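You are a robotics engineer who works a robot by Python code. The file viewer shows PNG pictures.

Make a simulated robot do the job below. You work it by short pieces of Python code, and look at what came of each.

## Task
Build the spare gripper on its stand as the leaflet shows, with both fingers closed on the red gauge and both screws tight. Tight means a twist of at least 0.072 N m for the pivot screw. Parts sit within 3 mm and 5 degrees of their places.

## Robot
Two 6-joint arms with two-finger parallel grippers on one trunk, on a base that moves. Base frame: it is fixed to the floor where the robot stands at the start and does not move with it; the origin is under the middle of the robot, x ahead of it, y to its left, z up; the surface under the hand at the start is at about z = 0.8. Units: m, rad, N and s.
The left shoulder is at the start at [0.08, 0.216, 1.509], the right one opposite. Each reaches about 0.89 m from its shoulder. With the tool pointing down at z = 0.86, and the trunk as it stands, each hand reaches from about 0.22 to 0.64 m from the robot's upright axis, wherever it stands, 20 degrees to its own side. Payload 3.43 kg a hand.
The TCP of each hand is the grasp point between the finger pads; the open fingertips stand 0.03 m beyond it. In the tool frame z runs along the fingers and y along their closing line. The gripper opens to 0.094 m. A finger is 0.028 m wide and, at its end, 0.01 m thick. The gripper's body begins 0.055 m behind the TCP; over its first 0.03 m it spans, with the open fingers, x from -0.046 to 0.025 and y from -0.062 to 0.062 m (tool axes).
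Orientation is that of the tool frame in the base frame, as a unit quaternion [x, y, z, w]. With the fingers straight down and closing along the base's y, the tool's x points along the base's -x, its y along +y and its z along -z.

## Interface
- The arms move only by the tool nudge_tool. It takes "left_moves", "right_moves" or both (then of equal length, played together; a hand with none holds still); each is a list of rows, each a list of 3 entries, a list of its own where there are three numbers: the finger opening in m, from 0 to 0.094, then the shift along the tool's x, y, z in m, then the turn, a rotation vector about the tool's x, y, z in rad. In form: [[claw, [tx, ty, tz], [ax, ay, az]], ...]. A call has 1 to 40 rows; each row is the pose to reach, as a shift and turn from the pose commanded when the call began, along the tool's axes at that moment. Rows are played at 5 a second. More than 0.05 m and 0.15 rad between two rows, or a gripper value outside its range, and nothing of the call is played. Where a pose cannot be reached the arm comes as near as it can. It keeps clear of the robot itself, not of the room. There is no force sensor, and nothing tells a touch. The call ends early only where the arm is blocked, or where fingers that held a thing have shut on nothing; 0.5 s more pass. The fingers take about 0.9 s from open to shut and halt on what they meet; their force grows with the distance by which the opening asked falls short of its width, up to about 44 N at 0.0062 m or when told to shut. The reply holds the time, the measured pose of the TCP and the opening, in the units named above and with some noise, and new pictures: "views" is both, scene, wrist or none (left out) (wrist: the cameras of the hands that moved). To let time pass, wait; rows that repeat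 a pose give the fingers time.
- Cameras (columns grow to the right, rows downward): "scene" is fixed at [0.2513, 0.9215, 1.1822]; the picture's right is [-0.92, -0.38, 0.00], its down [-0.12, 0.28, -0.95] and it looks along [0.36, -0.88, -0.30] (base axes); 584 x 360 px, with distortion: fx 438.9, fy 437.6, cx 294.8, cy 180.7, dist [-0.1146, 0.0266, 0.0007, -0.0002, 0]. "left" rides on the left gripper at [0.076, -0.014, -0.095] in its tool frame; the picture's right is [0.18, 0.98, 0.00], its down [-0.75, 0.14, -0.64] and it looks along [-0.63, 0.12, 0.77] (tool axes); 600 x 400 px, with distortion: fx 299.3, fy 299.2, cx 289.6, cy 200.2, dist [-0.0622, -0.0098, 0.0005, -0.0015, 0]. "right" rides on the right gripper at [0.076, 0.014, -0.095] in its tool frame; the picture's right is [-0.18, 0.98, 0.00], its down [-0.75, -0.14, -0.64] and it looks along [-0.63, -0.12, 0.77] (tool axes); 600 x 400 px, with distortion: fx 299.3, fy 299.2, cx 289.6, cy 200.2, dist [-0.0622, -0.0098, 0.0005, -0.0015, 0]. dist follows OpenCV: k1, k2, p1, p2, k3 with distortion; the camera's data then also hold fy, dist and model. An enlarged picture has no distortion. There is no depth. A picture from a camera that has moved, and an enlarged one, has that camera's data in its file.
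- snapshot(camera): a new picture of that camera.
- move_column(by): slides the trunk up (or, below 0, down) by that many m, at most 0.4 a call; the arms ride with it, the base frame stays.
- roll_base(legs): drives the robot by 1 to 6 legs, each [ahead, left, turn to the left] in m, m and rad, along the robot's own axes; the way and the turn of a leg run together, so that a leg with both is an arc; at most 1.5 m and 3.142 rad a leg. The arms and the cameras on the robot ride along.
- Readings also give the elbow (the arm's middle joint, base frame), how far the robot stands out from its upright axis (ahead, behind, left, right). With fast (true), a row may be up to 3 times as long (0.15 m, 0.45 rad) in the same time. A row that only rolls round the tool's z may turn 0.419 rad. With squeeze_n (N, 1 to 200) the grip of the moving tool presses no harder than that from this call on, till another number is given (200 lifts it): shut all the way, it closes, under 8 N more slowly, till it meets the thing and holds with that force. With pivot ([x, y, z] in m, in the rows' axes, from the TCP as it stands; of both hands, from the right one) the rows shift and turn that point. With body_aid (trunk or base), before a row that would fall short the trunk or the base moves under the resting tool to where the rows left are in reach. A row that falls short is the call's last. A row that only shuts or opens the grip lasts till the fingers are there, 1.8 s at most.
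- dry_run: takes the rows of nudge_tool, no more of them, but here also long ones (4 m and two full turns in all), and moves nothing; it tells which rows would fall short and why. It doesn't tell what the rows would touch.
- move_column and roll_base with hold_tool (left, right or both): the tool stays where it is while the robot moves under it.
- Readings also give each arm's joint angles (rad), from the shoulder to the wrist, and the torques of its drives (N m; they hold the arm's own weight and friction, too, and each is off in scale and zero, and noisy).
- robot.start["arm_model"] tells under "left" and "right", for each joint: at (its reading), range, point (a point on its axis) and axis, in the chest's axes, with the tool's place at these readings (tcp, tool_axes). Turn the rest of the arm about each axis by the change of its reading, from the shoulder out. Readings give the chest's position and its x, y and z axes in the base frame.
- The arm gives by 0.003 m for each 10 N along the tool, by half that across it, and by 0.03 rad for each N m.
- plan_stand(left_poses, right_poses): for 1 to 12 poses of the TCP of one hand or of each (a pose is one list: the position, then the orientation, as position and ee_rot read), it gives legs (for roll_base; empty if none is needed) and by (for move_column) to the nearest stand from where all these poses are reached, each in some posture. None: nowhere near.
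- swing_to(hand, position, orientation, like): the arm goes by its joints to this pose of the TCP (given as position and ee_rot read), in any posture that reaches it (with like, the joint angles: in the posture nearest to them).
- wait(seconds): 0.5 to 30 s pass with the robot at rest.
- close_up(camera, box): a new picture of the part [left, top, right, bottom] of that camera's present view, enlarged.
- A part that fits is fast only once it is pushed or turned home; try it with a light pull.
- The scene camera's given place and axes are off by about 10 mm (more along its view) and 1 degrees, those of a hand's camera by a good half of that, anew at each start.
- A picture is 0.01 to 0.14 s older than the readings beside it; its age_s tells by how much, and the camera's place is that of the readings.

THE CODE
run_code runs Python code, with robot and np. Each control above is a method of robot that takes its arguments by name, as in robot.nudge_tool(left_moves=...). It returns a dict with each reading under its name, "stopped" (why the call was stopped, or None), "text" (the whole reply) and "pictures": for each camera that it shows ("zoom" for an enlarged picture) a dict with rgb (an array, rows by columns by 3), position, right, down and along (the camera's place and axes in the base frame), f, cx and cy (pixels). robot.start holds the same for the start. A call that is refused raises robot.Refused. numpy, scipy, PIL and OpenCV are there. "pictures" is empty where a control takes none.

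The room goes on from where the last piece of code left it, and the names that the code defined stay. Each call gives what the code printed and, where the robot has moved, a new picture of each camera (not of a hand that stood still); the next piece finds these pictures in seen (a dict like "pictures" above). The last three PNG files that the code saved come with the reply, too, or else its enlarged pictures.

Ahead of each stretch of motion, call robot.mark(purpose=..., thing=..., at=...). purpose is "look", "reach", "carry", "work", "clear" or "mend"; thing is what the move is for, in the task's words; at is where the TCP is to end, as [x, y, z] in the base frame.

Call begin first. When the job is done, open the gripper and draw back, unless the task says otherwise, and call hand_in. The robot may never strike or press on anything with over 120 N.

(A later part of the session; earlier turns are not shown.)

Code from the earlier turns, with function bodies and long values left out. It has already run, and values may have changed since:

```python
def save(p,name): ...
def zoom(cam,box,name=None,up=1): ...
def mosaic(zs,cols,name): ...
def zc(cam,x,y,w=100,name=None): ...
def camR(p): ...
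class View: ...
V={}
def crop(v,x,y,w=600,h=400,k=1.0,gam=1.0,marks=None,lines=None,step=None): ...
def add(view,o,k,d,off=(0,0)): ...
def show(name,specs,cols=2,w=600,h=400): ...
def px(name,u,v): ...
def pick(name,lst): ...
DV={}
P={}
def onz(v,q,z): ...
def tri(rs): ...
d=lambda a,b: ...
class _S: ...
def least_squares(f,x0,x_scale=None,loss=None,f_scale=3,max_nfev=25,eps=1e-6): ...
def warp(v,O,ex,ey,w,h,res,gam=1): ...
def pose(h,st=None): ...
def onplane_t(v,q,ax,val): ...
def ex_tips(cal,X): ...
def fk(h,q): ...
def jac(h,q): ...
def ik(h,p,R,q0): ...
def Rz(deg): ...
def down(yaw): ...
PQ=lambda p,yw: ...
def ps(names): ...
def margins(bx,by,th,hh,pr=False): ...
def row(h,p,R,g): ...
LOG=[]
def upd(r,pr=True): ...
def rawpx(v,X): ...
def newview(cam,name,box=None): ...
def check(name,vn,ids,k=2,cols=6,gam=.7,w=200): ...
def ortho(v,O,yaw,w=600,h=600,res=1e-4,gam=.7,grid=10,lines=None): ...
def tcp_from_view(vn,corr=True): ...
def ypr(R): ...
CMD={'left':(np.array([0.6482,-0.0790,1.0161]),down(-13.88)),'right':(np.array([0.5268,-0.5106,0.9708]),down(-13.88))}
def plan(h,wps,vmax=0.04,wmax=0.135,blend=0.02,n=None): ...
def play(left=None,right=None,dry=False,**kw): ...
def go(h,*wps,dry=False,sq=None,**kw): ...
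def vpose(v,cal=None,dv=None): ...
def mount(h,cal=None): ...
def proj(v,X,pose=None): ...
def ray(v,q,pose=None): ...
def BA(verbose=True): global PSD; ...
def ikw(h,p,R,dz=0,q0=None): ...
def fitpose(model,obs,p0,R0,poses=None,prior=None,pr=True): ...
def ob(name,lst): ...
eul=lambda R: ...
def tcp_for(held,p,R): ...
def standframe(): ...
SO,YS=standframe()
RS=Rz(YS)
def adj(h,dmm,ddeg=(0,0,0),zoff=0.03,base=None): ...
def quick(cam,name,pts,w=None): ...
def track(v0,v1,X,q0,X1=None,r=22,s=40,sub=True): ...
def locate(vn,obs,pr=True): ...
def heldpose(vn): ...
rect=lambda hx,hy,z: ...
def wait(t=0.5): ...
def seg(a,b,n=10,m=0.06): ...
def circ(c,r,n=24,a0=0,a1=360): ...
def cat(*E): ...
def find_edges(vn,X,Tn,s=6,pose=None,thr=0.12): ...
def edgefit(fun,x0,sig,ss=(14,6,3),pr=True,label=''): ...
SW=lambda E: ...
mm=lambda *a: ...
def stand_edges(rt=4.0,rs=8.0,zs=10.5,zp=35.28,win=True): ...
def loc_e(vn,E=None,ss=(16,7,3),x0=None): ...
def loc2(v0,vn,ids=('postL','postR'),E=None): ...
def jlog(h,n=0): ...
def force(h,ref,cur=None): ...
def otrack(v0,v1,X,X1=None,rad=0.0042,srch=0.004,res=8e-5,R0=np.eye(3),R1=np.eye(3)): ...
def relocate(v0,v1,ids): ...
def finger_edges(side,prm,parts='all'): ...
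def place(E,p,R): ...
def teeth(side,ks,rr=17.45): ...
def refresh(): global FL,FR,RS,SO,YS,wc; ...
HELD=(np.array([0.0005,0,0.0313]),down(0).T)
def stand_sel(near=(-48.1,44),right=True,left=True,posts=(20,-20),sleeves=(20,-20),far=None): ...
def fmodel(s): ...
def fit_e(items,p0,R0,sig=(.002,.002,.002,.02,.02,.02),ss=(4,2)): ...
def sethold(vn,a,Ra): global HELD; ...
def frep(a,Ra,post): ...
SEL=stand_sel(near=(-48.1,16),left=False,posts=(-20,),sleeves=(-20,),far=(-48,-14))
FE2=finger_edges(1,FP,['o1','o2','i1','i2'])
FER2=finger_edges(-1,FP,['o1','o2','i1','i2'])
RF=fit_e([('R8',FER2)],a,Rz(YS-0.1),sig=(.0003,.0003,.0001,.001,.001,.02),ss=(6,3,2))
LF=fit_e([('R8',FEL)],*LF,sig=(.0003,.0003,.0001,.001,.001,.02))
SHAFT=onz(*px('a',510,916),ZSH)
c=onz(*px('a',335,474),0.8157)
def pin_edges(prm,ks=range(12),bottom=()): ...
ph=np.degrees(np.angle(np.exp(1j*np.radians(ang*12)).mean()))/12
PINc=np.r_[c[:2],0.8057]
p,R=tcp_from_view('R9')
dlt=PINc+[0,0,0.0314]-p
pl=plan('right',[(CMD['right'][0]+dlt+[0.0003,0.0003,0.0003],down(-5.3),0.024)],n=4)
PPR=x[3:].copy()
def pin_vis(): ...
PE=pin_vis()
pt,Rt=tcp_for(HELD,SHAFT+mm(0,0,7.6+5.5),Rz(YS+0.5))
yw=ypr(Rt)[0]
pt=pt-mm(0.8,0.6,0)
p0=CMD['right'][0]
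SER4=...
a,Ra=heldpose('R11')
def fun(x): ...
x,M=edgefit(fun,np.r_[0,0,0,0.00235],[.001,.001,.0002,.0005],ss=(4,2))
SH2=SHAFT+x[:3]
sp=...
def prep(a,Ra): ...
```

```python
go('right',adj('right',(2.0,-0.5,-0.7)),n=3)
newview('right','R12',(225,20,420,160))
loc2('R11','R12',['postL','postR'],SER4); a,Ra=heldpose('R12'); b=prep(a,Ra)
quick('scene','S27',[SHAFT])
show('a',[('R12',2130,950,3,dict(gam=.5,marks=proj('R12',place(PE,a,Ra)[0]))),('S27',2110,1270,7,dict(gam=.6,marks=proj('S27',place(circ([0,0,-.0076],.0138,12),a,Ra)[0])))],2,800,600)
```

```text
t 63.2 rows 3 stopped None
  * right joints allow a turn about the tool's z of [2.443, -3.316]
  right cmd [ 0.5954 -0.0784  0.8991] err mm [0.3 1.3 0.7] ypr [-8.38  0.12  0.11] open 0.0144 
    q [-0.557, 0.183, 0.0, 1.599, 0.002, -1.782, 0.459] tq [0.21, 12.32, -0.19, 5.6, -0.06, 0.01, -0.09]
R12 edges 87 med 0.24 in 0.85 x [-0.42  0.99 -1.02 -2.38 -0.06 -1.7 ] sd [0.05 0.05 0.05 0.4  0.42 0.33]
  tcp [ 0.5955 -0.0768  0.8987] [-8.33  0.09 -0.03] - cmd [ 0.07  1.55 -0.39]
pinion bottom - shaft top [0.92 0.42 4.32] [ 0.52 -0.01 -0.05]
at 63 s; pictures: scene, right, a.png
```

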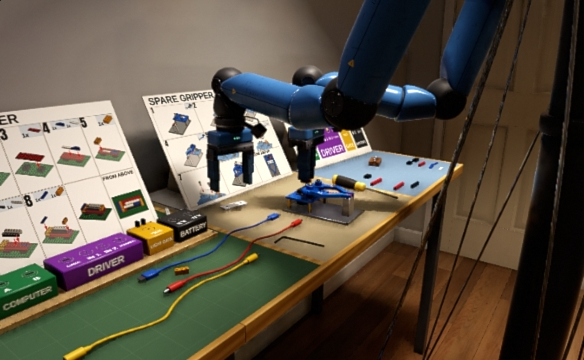

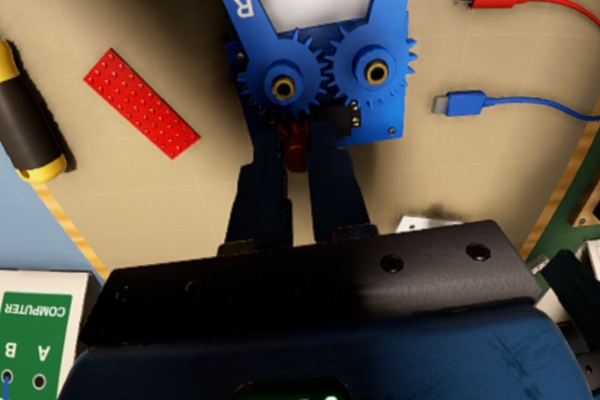

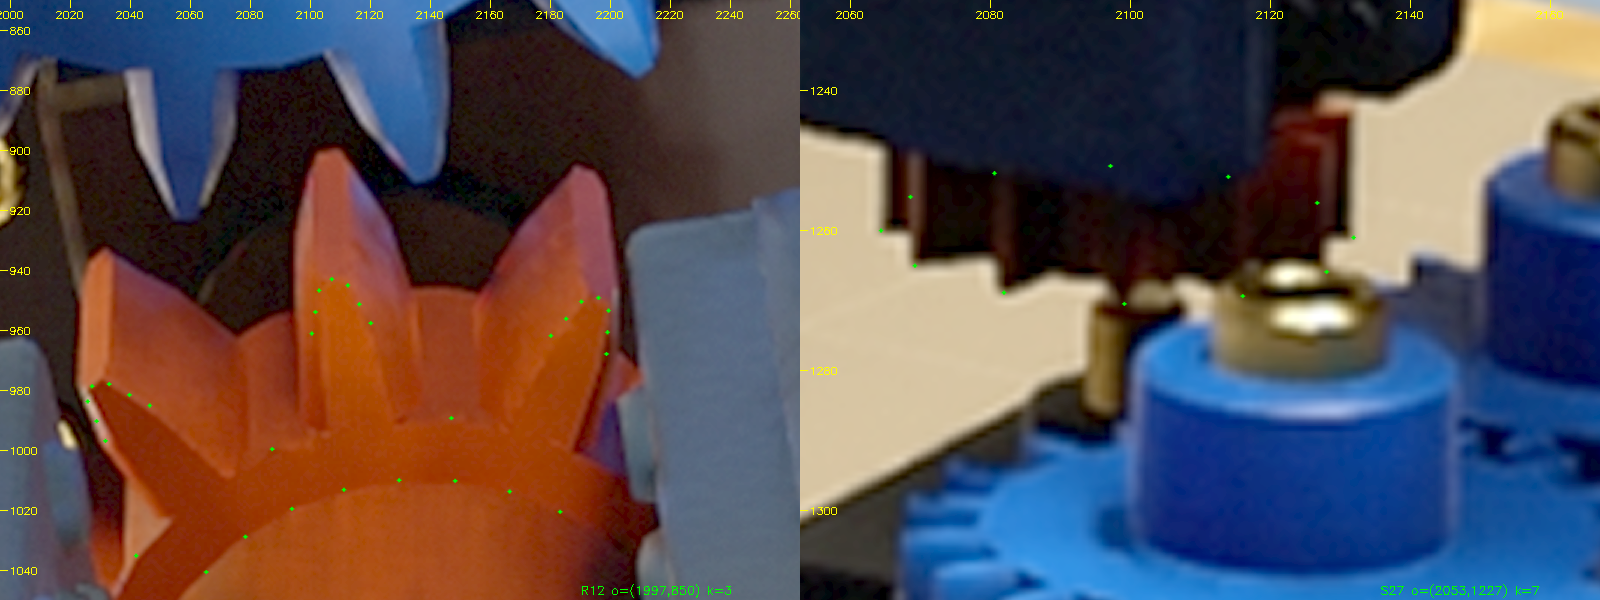

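```python
go('right',adj('right',(-0.95,-0.25,-3.4)),n=3)
newview('right','R13',(225,20,420,160))
loc2('R11','R13',['postL','postR'],SER4); a,Ra=heldpose('R13'); b=prep(a,Ra)
quick('scene','S28',[SHAFT])
show('a',[('R13',2130,950,3,dict(gam=.5,marks=proj('R13',place(PE,a,Ra)[0]))),('S28',2110,1270,7,dict(gam=.6,marks=proj('S28',place(circ([0,0,-.0076],.0138,12),a,Ra)[0])))],2,800,600)
```

```text
t 64.1 rows 3 stopped None
  * right joints allow a turn about the tool's z of [2.443, -3.316]
  right cmd [ 0.5944 -0.0785  0.8957] err mm [0.6 0.1 0.4] ypr [-8.38  0.12  0.11] open 0.0144 
    q [-0.557, 0.18, 0.0, 1.592, 0.002, -1.773, 0.459] tq [0.42, 12.5, -0.26, 6.06, -0.05, 0.05, -0.11]
R13 edges 89 med 0.30 in 0.91 x [ 0.35  1.39 -0.05 -2.93 -0.39 -0.52] sd [0.05 0.05 0.05 0.38 0.38 0.32]
  tcp [ 0.5945 -0.0775  0.8951] [-8.33  0.09 -0.06] - cmd [ 0.12  0.99 -0.51]
pinion bottom - shaft top [ 0.11 -0.39  0.81] [ 0.52 -0.02 -0.08]
at 64 s; pictures: scene, right, a.png
```

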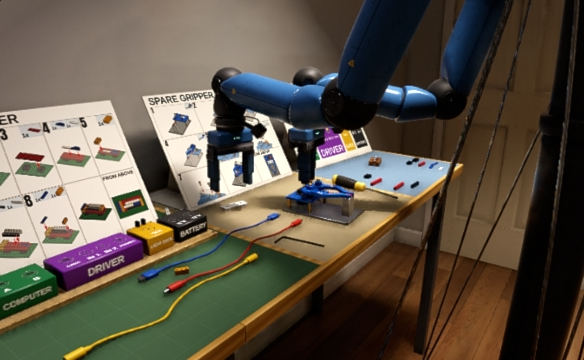

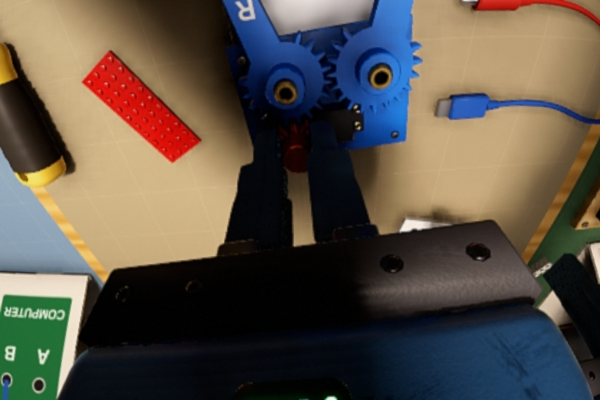

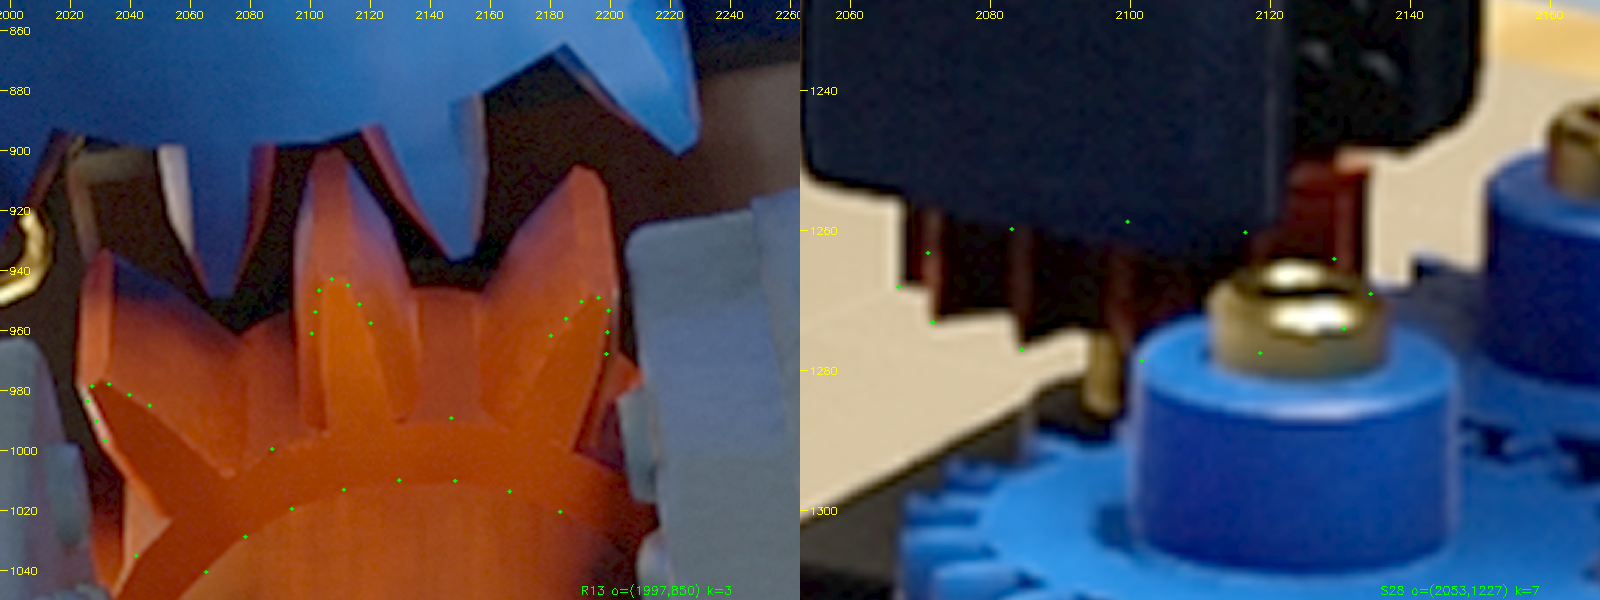

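```python
REF=LOG[-3:]
robot.mark(purpose='work',thing='pinion',at=[0.5944,-0.0772,0.889])
w1=adj('right',(-0.1,0.3,-1.0)); w2=adj('right',(0,0,-9),base=w1)
play(right=[(*w1,0.0)]+[(w1[0]+(w2[0]-w1[0])*t,w1[1],0.0) for t in (.2,.45,.75,1)])
print('F',force('right',REF))
newview('right','R14',(225,20,430,190))
loc2('R11','R14',['postL','postR'],SER4); a,Ra=heldpose('R14'); b=prep(a,Ra)
a2,Ra2=fit_e([('R14',PE)],a,Ra,sig=(.0002,.002,.002,.002,.002,.03),ss=(6,3,2)); prep(a2,Ra2)
quick('scene','S29',[SHAFT])
show('a',[('R14',2130,1050,2,dict(gam=.5,marks=proj('R14',place(PE,a,Ra)[0]))),('S29',2110,1270,7,dict(gam=.5,marks=proj('S29',place(circ([0,0,-.0076],.0138,12),a,Ra)[0])))],2,800,800)
```

```text
t 65.4 rows 5 stopped None
  * right joints allow a turn about the tool's z of [2.443, -3.316]
  right cmd [ 0.5944 -0.0782  0.8857] err mm [0.3 1.5 5.1] ypr [-8.38  0.12  0.11] open 0.0144 
    q [-0.557, 0.182, 0.0, 1.571, 0.002, -1.754, 0.459] tq [0.17, 9.27, -0.02, 3.39, -0.04, 0.77, -0.09]
F [-3.  -1.7 10.5]
R14 edges 89 med 0.30 in 0.90 x [-0.65  0.66  0.11 -2.67 -1.37 -2.35] sd [0.04 0.05 0.04 0.37 0.36 0.32]
  tcp [ 0.5944 -0.077   0.889 ] [-8.33  0.06 -0.03] - cmd [0.01 1.18 3.38]
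pinion bottom - shaft top [-0.11  0.1  -5.31] [ 0.51 -0.04 -0.05]
part edges 54 med 0.36 in 0.87 x [ 0.15 -0.03 -0.01 -0.36  0.48 -1.45] sd [0.08 0.04 0.15 1.85 1.65 2.26]
pinion bottom - shaft top [ 0.03  0.09 -5.32] [ 0.43 -0.02 -0.07]
at 65 s; pictures: scene, right, a.png
```

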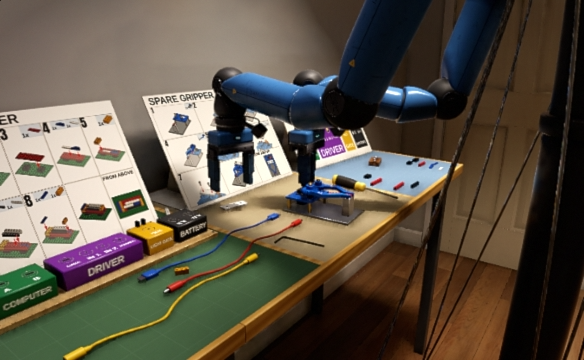

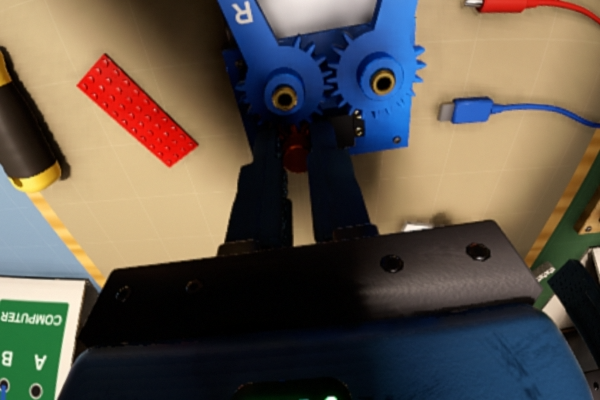

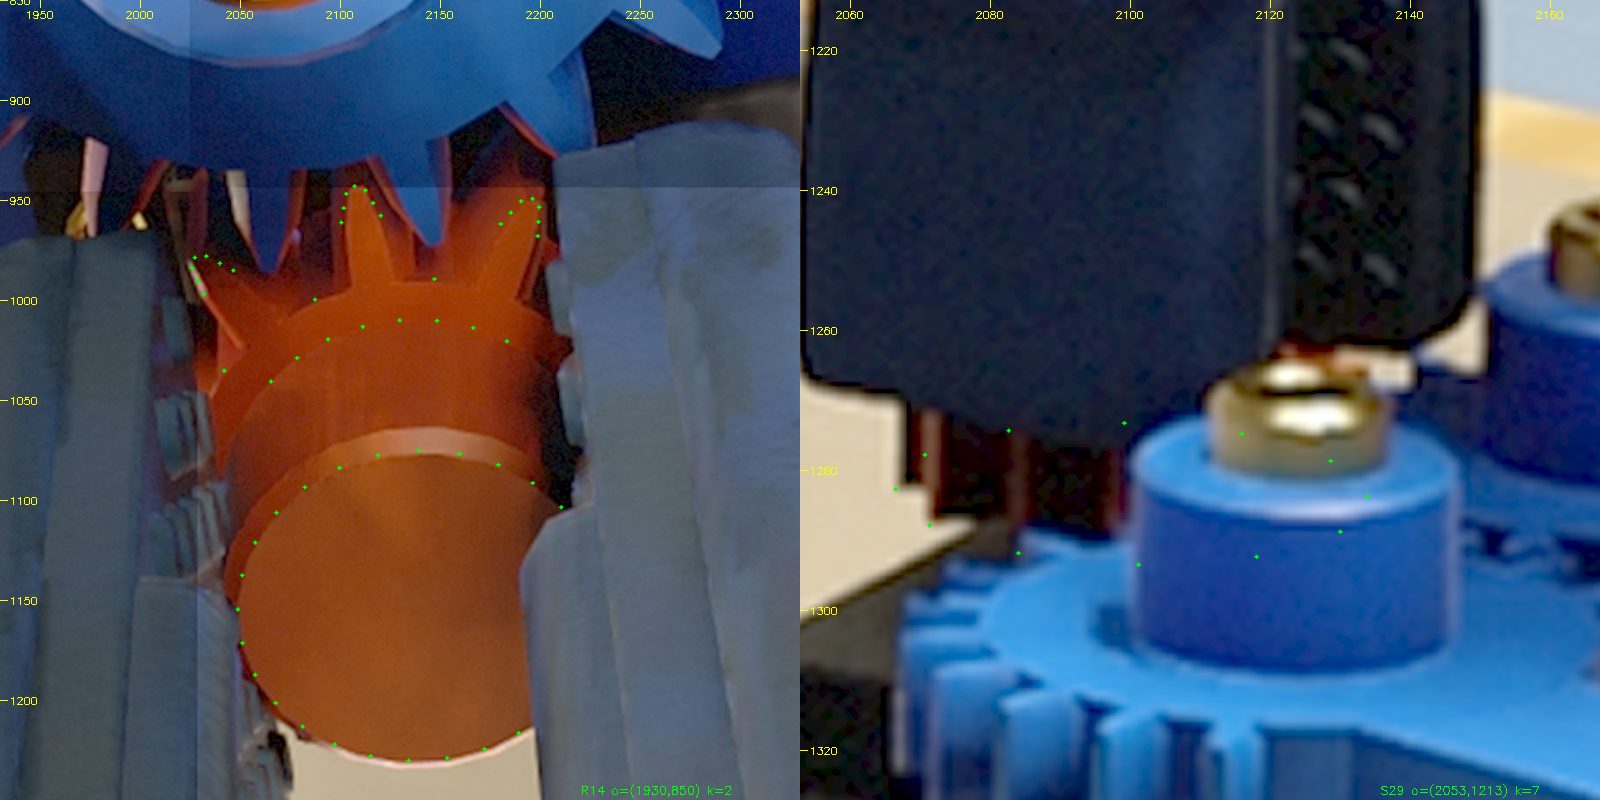

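```python
go('right',adj('right',(0,0,5.2)),n=3)
print('F',force('right',REF))
newview('right','R15',(225,20,430,190))
loc2('R11','R15',['postL','postR'],SER4); a,Ra=heldpose('R15'); b=prep(a,Ra)
quick('scene','S30',[SHAFT])
show('a',[('S29',2090,1330,5,dict(gam=.45)),('S30',2090,1330,5,dict(gam=.45))],2,700,850)
EY=SH2+RS@mm(5,34.7,-15.5)
mosaic([ortho(vn,EY,YS,400,500,5e-5,.5,2) for vn in ('R13','R14','R15')],3,'b.png')
```

```text
t 66.4 rows 3 stopped None
  * right joints allow a turn about the tool's z of [2.443, -3.316]
  right cmd [ 0.5944 -0.0782  0.8909] err mm [ 0.1 -0.7  0.9] ypr [-8.38  0.12  0.11] open 0.0144 
    q [-0.555, 0.178, 0.0, 1.58, 0.002, -1.759, 0.457] tq [-0.17, 12.57, -0.34, 6.23, -0.2, -0.03, -0.01]
F [ 0.1  0.6 -1.6]
R15 edges 87 med 0.24 in 0.87 x [-1.41  0.25 -0.31 -1.94 -1.53 -0.46] sd [0.04 0.05 0.05 0.38 0.39 0.33]
  tcp [ 0.5947 -0.0779  0.8905] [-8.34  0.06 -0.02] - cmd [ 0.35  0.29 -0.34]
pinion bottom - shaft top [ 0.37 -0.72 -3.82] [ 0.51 -0.04 -0.03]
at 66 s; pictures: scene, a.png, b.png
```

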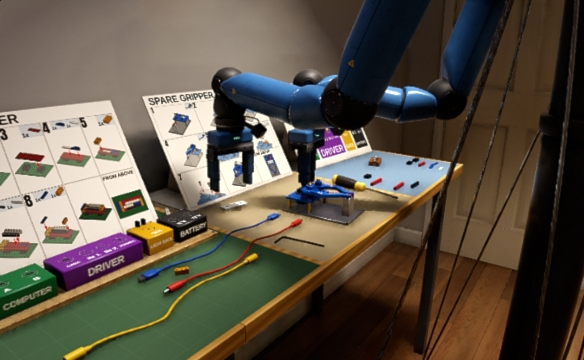

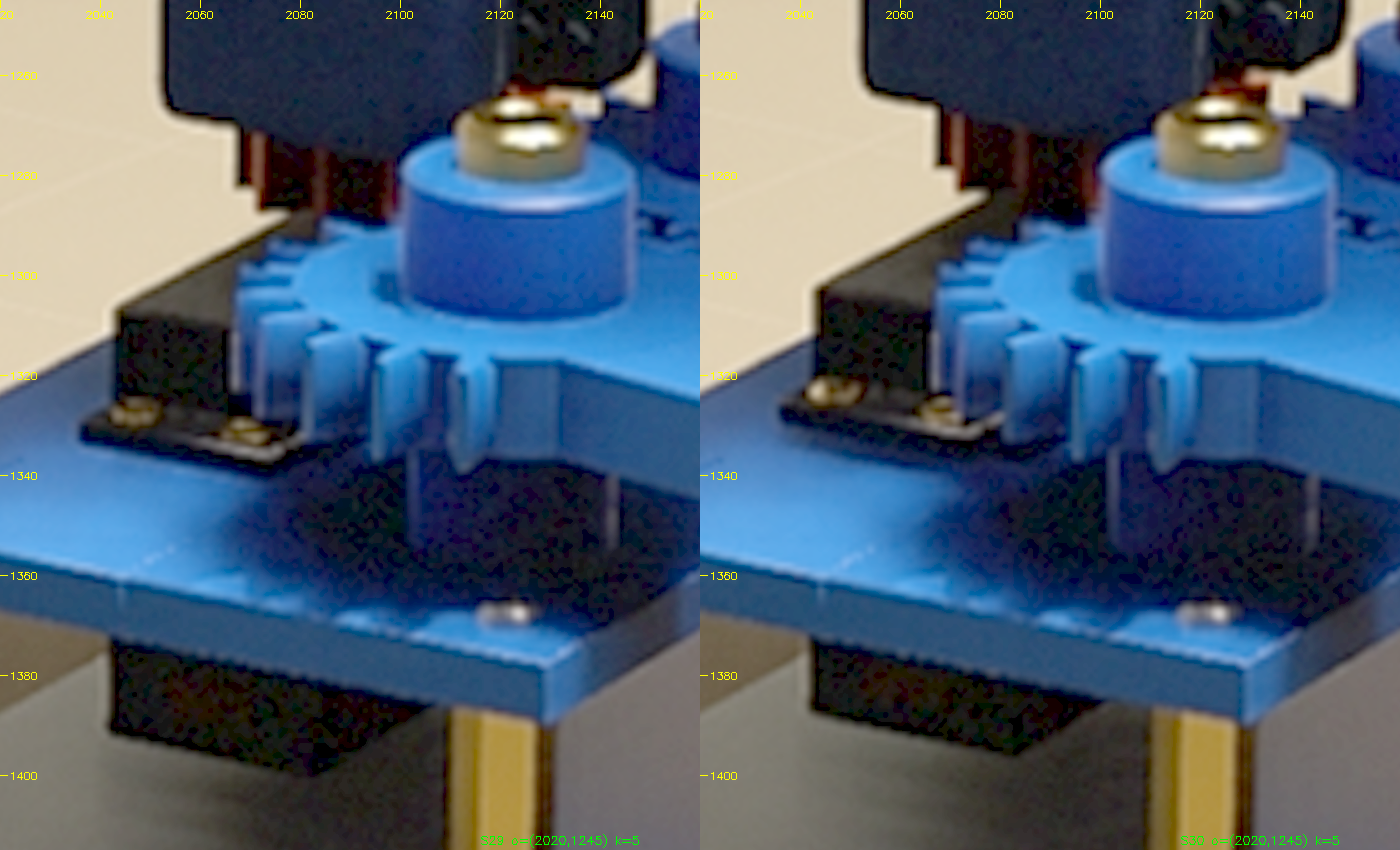

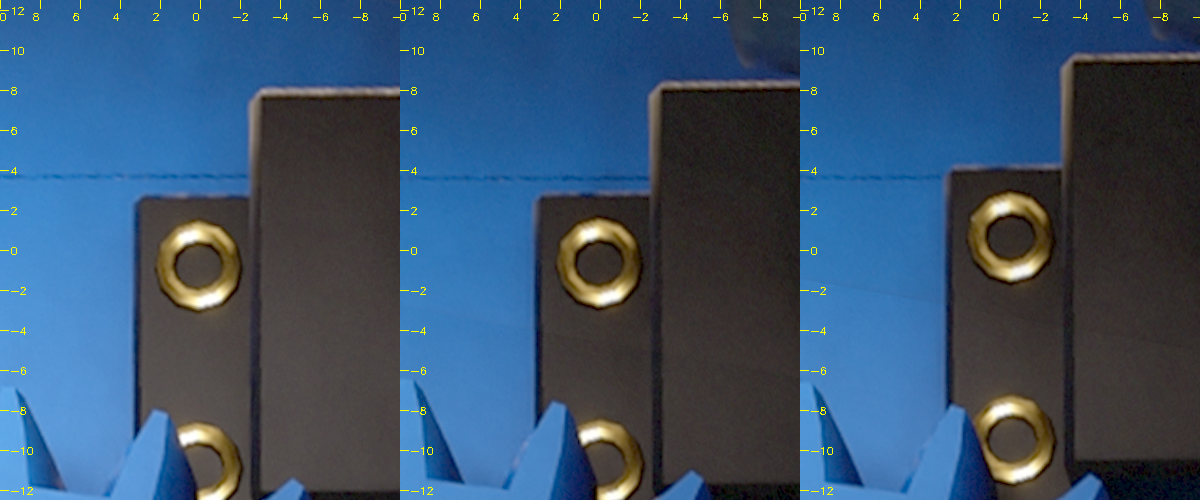

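```python
robot.mark(purpose='work',thing='pinion',at=[0.5944,-0.0772,0.889])
pl=plan('right',[adj('right',(-0.3,0,-2.3))],n=2); pl.append((*pl[-1][:2],0.024))
play(right=pl)
BC=np.mean([P['bar_'+k] for k in ('nl','nr','fl','fr')],0); e=P['bar_nl']+P['bar_fl']-P['bar_nr']-P['bar_fr']; YB=np.degrees(np.arctan2(e[1],e[0]))-90
BP={k:Rz(-YB)@(P[k]-BC) for k in P if k.startswith('bar_')}; print(BC,YB,{k:(v*1e3).round(2) for k,v in BP.items()}); print(P['scr1'],P['scr2'],P['wd_nl'])
robot.mark(purpose='reach',thing='cover bar',at=[float(BC[0]),float(BC[1]),0.8315])
p0=CMD['right'][0]; s1=P['scr1']
pr=plan('right',[(p0+[0,0,0.03],None,0.024),((0.555,-0.33,0.92),down(40)),(np.r_[s1[:2]+[0,0.008],0.89],down(82),0.022),(np.r_[s1[:2]-[0.0005,0.0012],0.864],down(87),0.02)],blend=0.025,vmax=0.044)
pl=plan('left',[(np.r_[BC[:2],0.865],down(YB),0.082),(np.r_[BC[:2],0.85],None,0.082)],blend=0.02,n=len(pr))
play(left=pl,right=pr)
newview('left','L21',(215,90,375,180))
check('a','L21',['bar_nl','bar_fl','bar_nr','bar_fr','bar_hl','bar_hr'],w=200,cols=6)
```

```text
t 67.5 rows 3 stopped None
  * right joints allow a turn about the tool's z of [2.443, -3.316]
  right cmd [ 0.5941 -0.0781  0.8886] err mm [0.2 1.1 2. ] ypr [-8.38  0.01  0.11] open 0.0246 
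    q [-0.555, 0.176, 0.0, 1.576, 0.002, -1.754, 0.459] tq [0.29, 11.2, -0.22, 4.96, -0.09, 0.11, -0.12]
[0.7513 0.0067 0.8054] -27.386942363531077 {'bar_nr': array([-11.81, -32.94,   0.01]), 'bar_fr': array([ 11.81, -32.91,  -0.01]), 'bar_nl': array([-11.93,  32.83,  -0.01]), 'bar_fl': array([11.93, 33.01,  0.01]), 'bar_hr': array([  0.13, -19.93,   0.01]), 'bar_hl': array([ 0.  , 19.92,  0.04])}
[ 0.518  -0.5539  0.8202] [ 0.5197 -0.5897  0.8202] [ 0.4994 -0.539   0.8137]
t 71.2 rows 16 stopped None
  * left joints allow a turn about the tool's z of [2.967, -2.967]
  * right joints allow a turn about the tool's z of [5.236, -0.524]
  left cmd [0.7513 0.0067 0.85  ] err mm [-0.1 -0.6  0. ] ypr [-27.41   0.22  -0.05] open 0.0801 
    q [-0.182, 0.417, 0.0, 1.107, 0.002, -1.525, -0.054] tq [0.86, 17.01, 0.99, 7.42, -0.03, -0.09, -0.13]
  right cmd [ 0.5175 -0.5551  0.864 ] err mm [-1.5 -0.1  1.3] ypr [87.    0.    0.16] open 0.0213 
    q [0.583, 0.33, 0.0, 1.286, -0.002, -1.616, -2.344] tq [0.39, 14.93, -0.45, 6.25, -0.2, 0.1, -0.05]
at 71 s; pictures: scene, right, left, a.png
```

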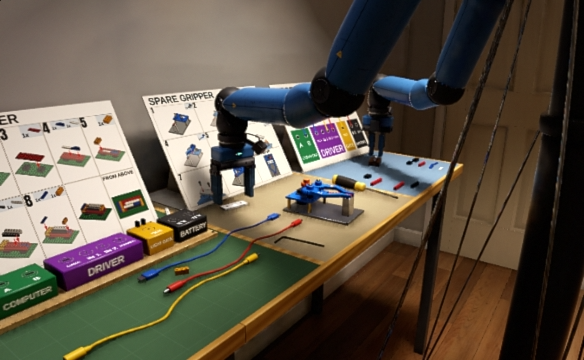

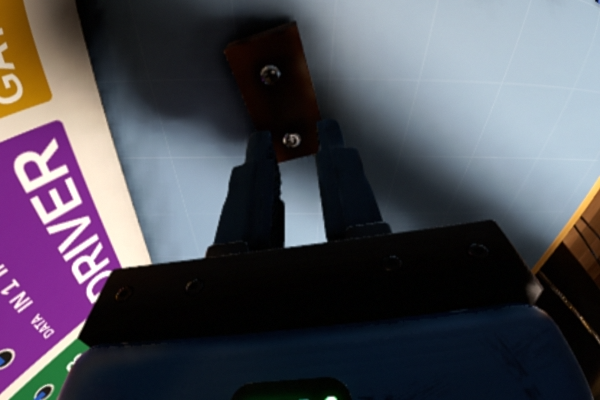

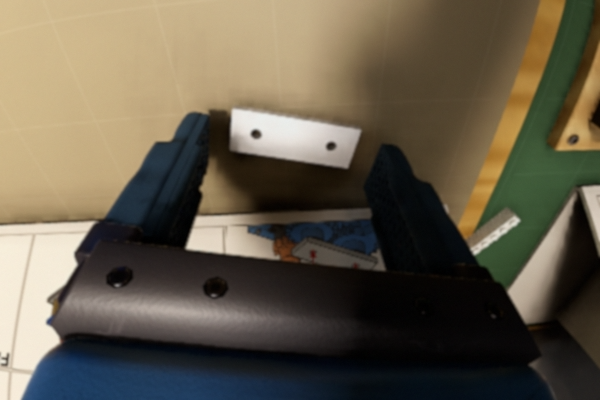

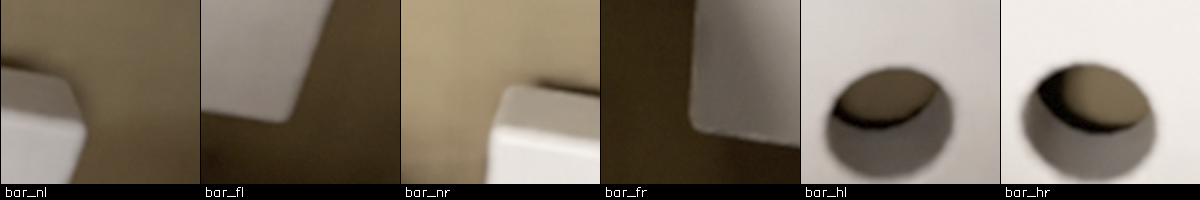

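```python
locate('L21',[(k,px('a',u,v)[1]) for k,u,v in [('bar_nl',88,126),('bar_fl',290,124),('bar_nr',489,130),('bar_fr',689,131),('bar_hl',889.5,124),('bar_hr',1090,123)]])
def bar_edges(prm,ends=True,holes=(1,-1),near=True,far=True):
    hx,hy,r,d_=prm; E=[]
    if near: E.append(seg([-hx,-hy,0],[-hx,hy,0],20,.08))
    if far: E.append(seg([hx,-hy,0],[hx,hy,0],20,.08))
    if ends: E+=[seg([-hx,s*hy,0],[hx,s*hy,0],8,.1) for s in (1,-1)]
    return cat(*E,*[circ([0,s*d_,0],r,20) for s in holes])
x,M=edgefit(lambda x:[('L21',vpose('L21',None,x[:6]),*place(bar_edges(x[6:]),BC,Rz(YB)))],np.r_[DV['L21'],mm(11.9,32.9,2.75,20)],[.002]*3+[.0015]*3+[.001,.001,.001,.00003],ss=(5,2)); DV['L21']=x[:6]; BPR=x[6:].copy()
p,R=tcp_from_view('L21'); print(p,ypr(R))
C,d_=ray(*px('a',510,86)); n=Rz(YB)[:,0]; t=((BC-n*BPR[0]-C)@n)/(d_@n); print('thickness',(BC[2]-(C+t*d_)[2])*1e3)
dlt=BC+[0,0,0.0262]-p; print(dlt)
pl=plan('left',[(CMD['left'][0]+dlt*[.7,.7,1],None,0.072)],n=4); pl.append((*pl[-1][:2],0.0))
play(left=pl,squeeze_n=25)
newview('left','L22',(205,100,390,200)); quick('scene','S31',[BC])
print(tcp_from_view('L22')[0])
BE=bar_edges(BPR,ends=False)
show('a',[('L22',2130,1080,.85,dict(gam=.8,marks=proj('L22',place(BE,BC,Rz(YB))[0]))),('S31',1660,1380,3,dict(gam=.6))],2,850,550)
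```

```text
L21 dv [-0.65  0.57 -0.61  1.53  0.37 -1.01] res [0.3 0.3 0.4 2.1 0.6 2.2] tcp [0.7515 0.0059 0.8489] [-27.52   0.16  -0.09]
 edges 96 med 0.23 in 1.00 x [-0.94  0.42 -0.18  2.45 -0.33  0.09 12.02 33.    2.82 20.  ] sd [0.23 0.23 0.26 1.28 1.4  0.7  0.02 0.06 0.01 0.03]
[0.7513 0.0059 0.8493] [-27.4562   0.1472  -0.0226]
thickness 3.9579801151372607
[-0.      0.0008 -0.0177]
t 73.1 rows 5 stopped None
  * left joints allow a turn about the tool's z of [2.967, -2.967]
  left cmd [0.7513 0.0072 0.8323] err mm [ 0.5 -3.   0.7] ypr [-27.41   0.33  -0.08] open 0.065 
    q [-0.183, 0.431, 0.0, 1.03, 0.002, -1.464, -0.054] tq [1.34, 16.68, 0.68, 7.11, -0.14, -0.12, -0.24]
[0.7524 0.0055 0.8331]
at 73 s; pictures: scene, left, a.png
```

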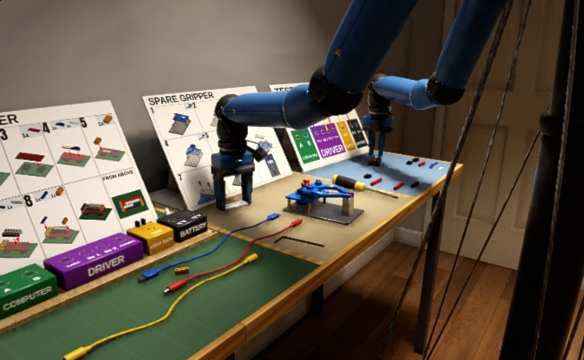

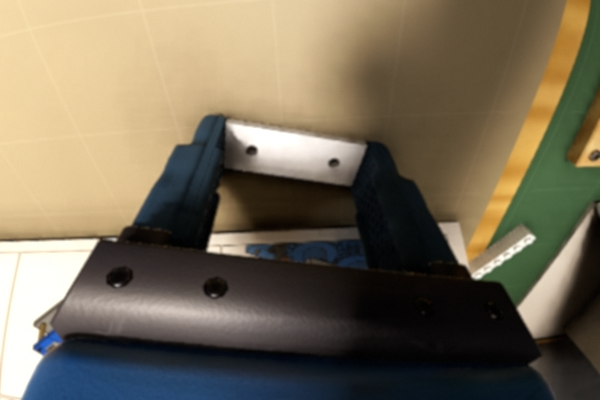

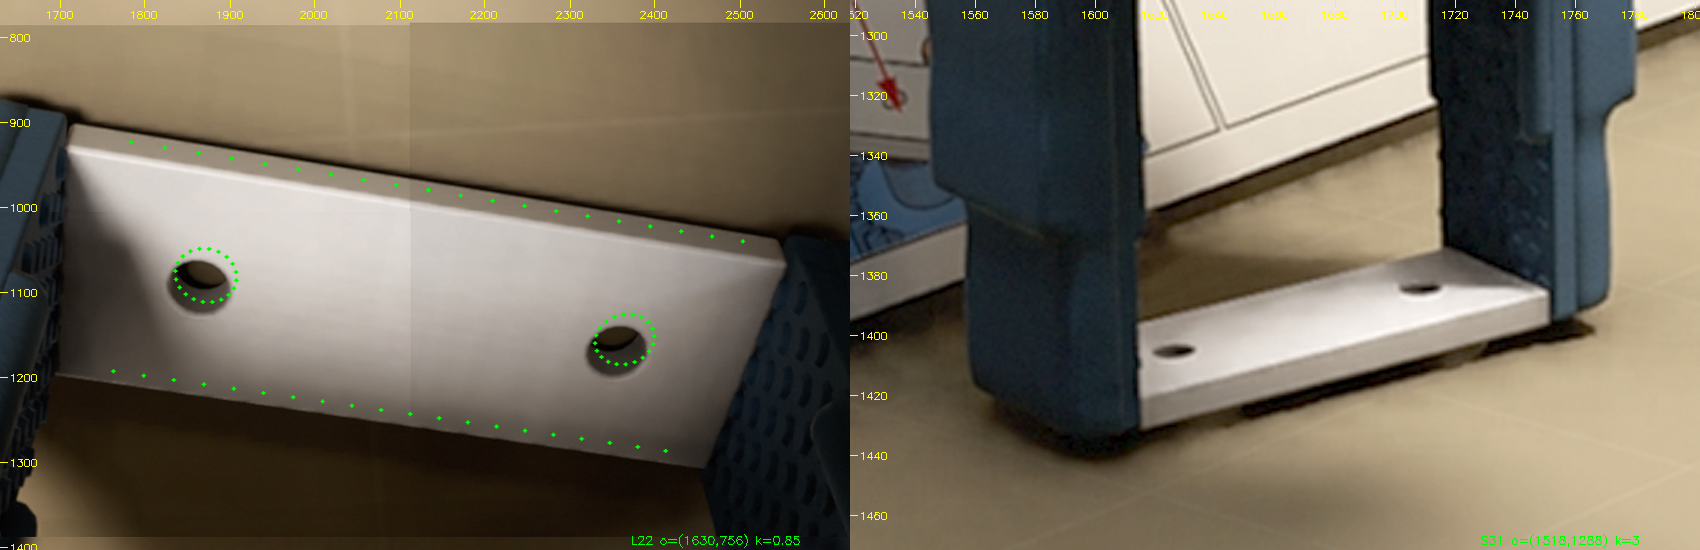

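```python
BM={'hl':mm(0,20,0),'hr':mm(0,-20,0),'nr':mm(-12,-33,0),'nl':mm(-12,33,0)}
a,Ra=fitpose(BM,ob('a',[('hl',617,352),('hr',199,287),('nr',68,146),('nl',786,266)]),BC,Rz(YB),prior=[.002]*3+[.002,.002,.02])
a,Ra=fit_e([('L22',BE)],a,Ra,sig=(.002,.002,.002,.002,.002,.02)); sethold('L22',a,Ra)
PM=(P['postL']+P['postR'])/2
pt,Rt=tcp_for(HELD,PM+mm(0,0,7.3+4),RS); yw=ypr(Rt)[0]; print(pt,ypr(Rt)); pt=pt+mm(0,0.4,0)
robot.mark(purpose='carry',thing='cover bar',at=[float(pt[0]),float(pt[1]),0.9025])
p0=CMD['left'][0]
go('left',(p0+[-0.006,-0.002,0.065],None),(np.r_[p0[:2]*.5+pt[:2]*.5,0.93],down(-17)),(pt+[0,0,0.016],down(yw)),(pt,down(yw)),blend=0.025)
newview('left','L23',(165,0,420,200)); quick('scene','S32',[PM+mm(-15,0,0)])
a,Ra=heldpose('L23')
SEB=cat(seg(mm(-15.83,-20,0),mm(-15.83,18,0),14),seg(mm(-15,-48.1,0),mm(5,-48.1,0),6),place(FE2,RS.T@(LF[0]-SO),RS.T@LF[1]),place(FER2,RS.T@(RF[0]-SO),RS.T@RF[1]))
show('a',[('L23',2130,760,.9,dict(gam=.7,marks=np.vstack([proj('L23',place(BE,a,Ra)[0]),proj('L23',SW(SEB)[0])])))],1,1300,1100)
show('b',[('S32',2150,1260,5,dict(gam=.6,marks=proj('S32',place(BE,a,Ra)[0])))],1,1200,800)
```

```text
fit res px [2.1 2.5 1.4 1. ] sd [0.08 0.04 0.14 1.98 1.97 1.61]
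part edges 80 med 0.24 in 0.93 x [-0.75  0.14  1.02 -2.48 -2.91  3.87] sd [0.05 0.02 0.08 1.62 1.58 1.14]
in hand [ 0.3667  0.0452 27.1671] [-0.0137 -0.3341  0.0168]
[ 0.5667 -0.0529  0.9104] [-8.9985  0.3341 -0.0167]
t 75.2 rows 9 stopped None
  * left joints allow a turn about the tool's z of [3.491, -2.269]
  left cmd [ 0.5667 -0.0525  0.9104] err mm [-0.5 -1.4 -0.1] ypr [-9.06  0.34 -0.03] open 0.065 
    q [-0.536, 0.065, 0.0, 1.782, 0.002, -1.848, 0.62] tq [1.13, 10.36, 0.92, 6.99, 0.04, 0.06, -0.19]
at 75 s; pictures: scene, left, a.png, b.png
```

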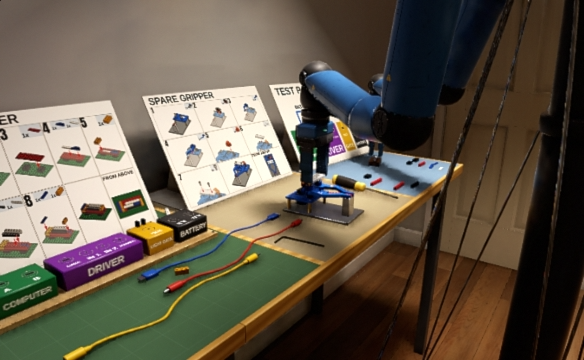

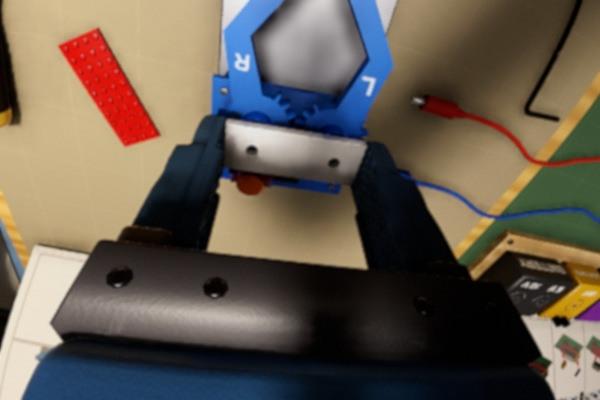

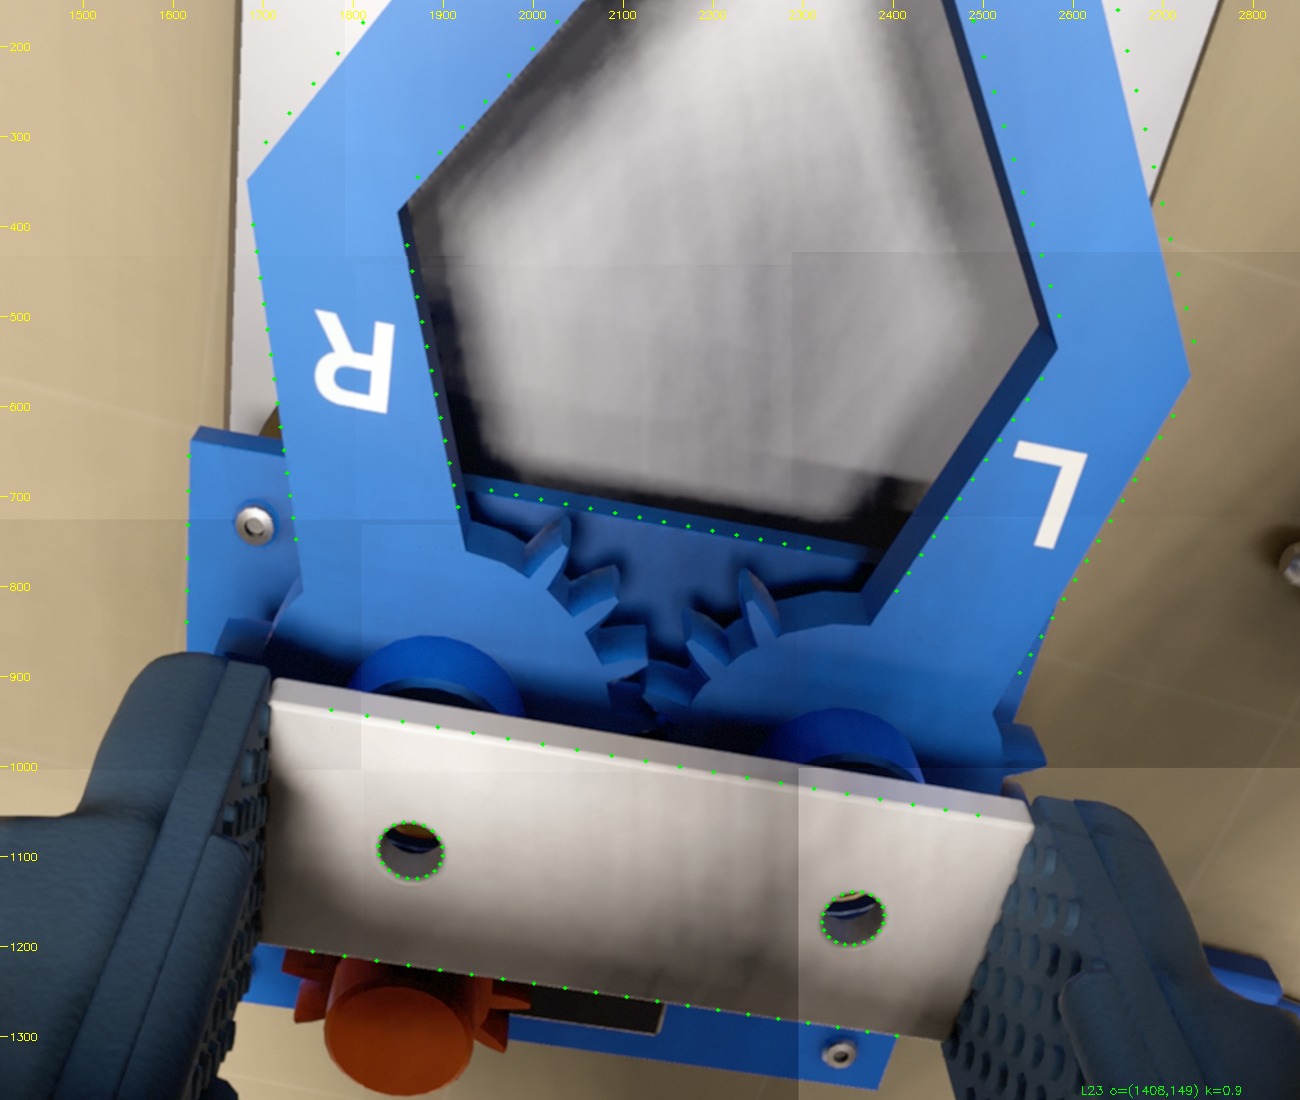

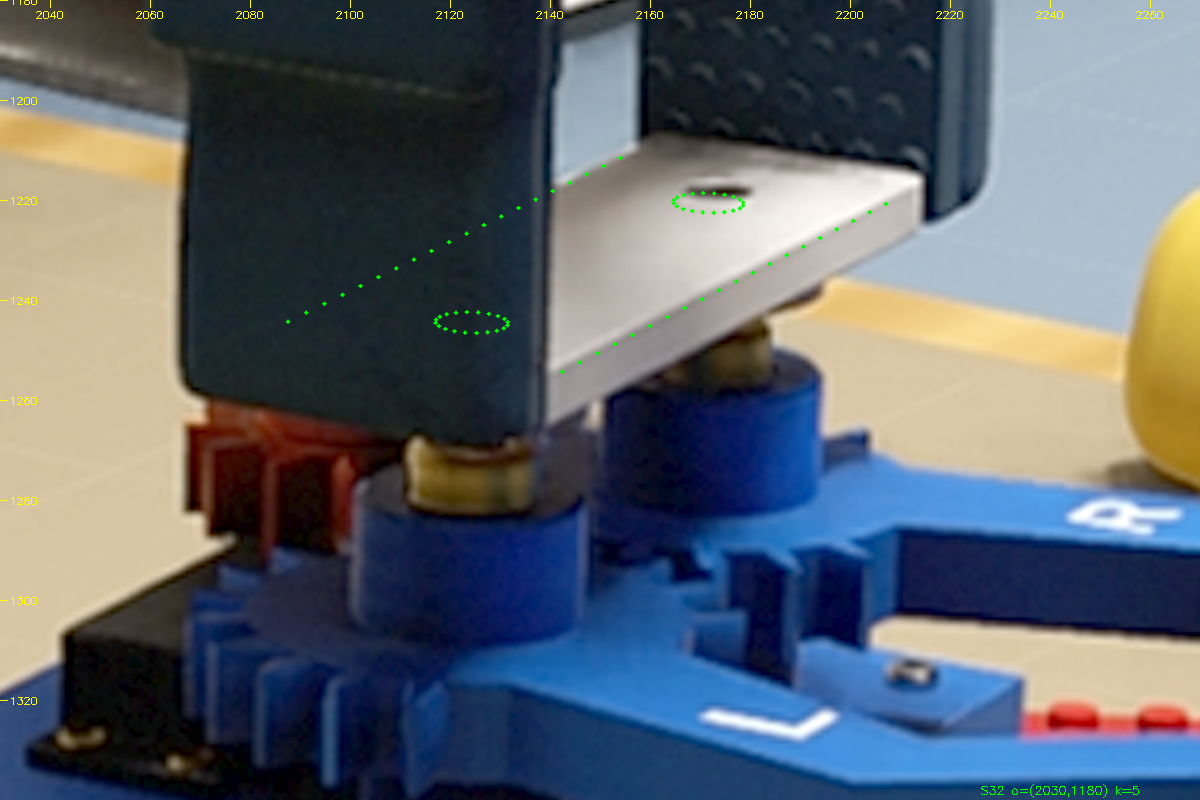

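```python
locate('L23',[('pl_nr',px('a',191,441)[1]),('pl_fl',px('a',878,1090)[1])])
SEB=cat(seg(mm(-15.83,-20,0),mm(-15.83,20,0),16),seg(mm(-15.83,-47,0),mm(-15.83,-40,0),4),seg(mm(-15,-48.1,0),mm(5,-48.1,0),10),seg(mm(53.04,0,0),mm(53.04,43,0),14),seg(mm(45,44,0),mm(52.5,44,0),5))
def loc3(vn,E,ss=(4,2)):
    E=SW(E); x,M=edgefit(lambda x:[(vn,vpose(vn,None,x),*E)],DV[vn].copy(),[.002]*3+[.0015]*3,ss=ss,label=vn); DV[vn]=x
    p,R=tcp_from_view(vn); print('  tcp',p,ypr(R).round(2),'- cmd',((p-V[vn].cmd[0])*1e3).round(2))
loc3('L23',SEB); a,Ra=heldpose('L23')
def brep(a,Ra):
    b=RS.T@(a+Ra@mm(0,0,-4)-PM)*1e3; print('bar underside - post tops',b.round(2),eul(RS.T@Ra).round(2)); return b
brep(a,Ra)
BS=cat(seg(mm(12,-32,0),mm(12,-15,0),6),seg(mm(-12,-32,0),mm(-12,28,0),14),seg(mm(-12,-32,-4),mm(-12,28,-4),14),circ(mm(0,-20,0),.0027,12))
a,Ra=fit_e([('L23',BE),('S32',BS)],a,Ra,sig=(.002,.002,.002,.01,.01,.02)); brep(a,Ra); sethold('L23',a,Ra)
LF=fit_e([('L23',FE2)],*LF,sig=(.0003,.0003,.0001,.001,.001,.02)); frep(*LF,'postL')
RF=fit_e([('L23',FER2)],*RF,sig=(.0003,.0003,.0001,.001,.001,.02)); frep(*RF,'postR')
show('a',[('L23',2130,860,.7,dict(gam=.7,marks=np.vstack([proj('L23',place(BE,a,Ra)[0]),proj('L23',SW(SEB)[0])]))),('S32',2150,1260,5,dict(gam=.6,marks=proj('S32',place(BS,a,Ra)[0])))],2,850,750)
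```

```text
L23 dv [-0.81  0.13  0.78  0.18 -0.14 -0.53] res [0.1 0.1] tcp [ 0.5667 -0.0532  0.9093] [-9.04  0.21 -0.13]
L23 edges 49 med 0.33 in 1.00 x [-0.17 -0.15  1.1   2.21  3.02  0.26] sd [0.17 0.28 0.2  1.33 1.21 0.63]
  tcp [ 0.567  -0.0532  0.9093] [-8.99  0.41 -0.04] - cmd [ 0.29 -0.71 -1.02]
bar underside - post tops [ 0.29 -0.27  6.28] [ 0.01  0.08 -0.02]
part edges 126 med 0.25 in 0.93 x [ 0.13  0.02 -0.14 -2.51 -7.23 -0.28] sd [0.03 0.02 0.05 2.54 1.41 1.56]
bar underside - post tops [ 0.45 -0.24  6.14] [-0.01 -0.35 -0.1 ]
in hand [ 0.2359  0.0821 27.3046] [-0.0297 -0.7655 -0.0603]
part edges 47 med 0.16 in 1.00 x [ 0.19 -0.07  0.04  0.44 -0.01  2.34] sd [0.03 0.05 0.09 0.96 0.96 0.87]
bore mouth - post top (mm) [  0.18   0.47 -21.81] ypr [-0.22  0.   -0.23]
part edges 40 med 0.23 in 1.00 x [ 0.41  0.22 -0.03  0.15 -0.2   5.59] sd [0.03 0.04 0.09 0.99 0.98 1.03]
bore mouth - post top (mm) [ -0.05  -0.12 -21.83] ypr [-0.01 -0.01  0.01]
at 75 s; pictures: a.png
```

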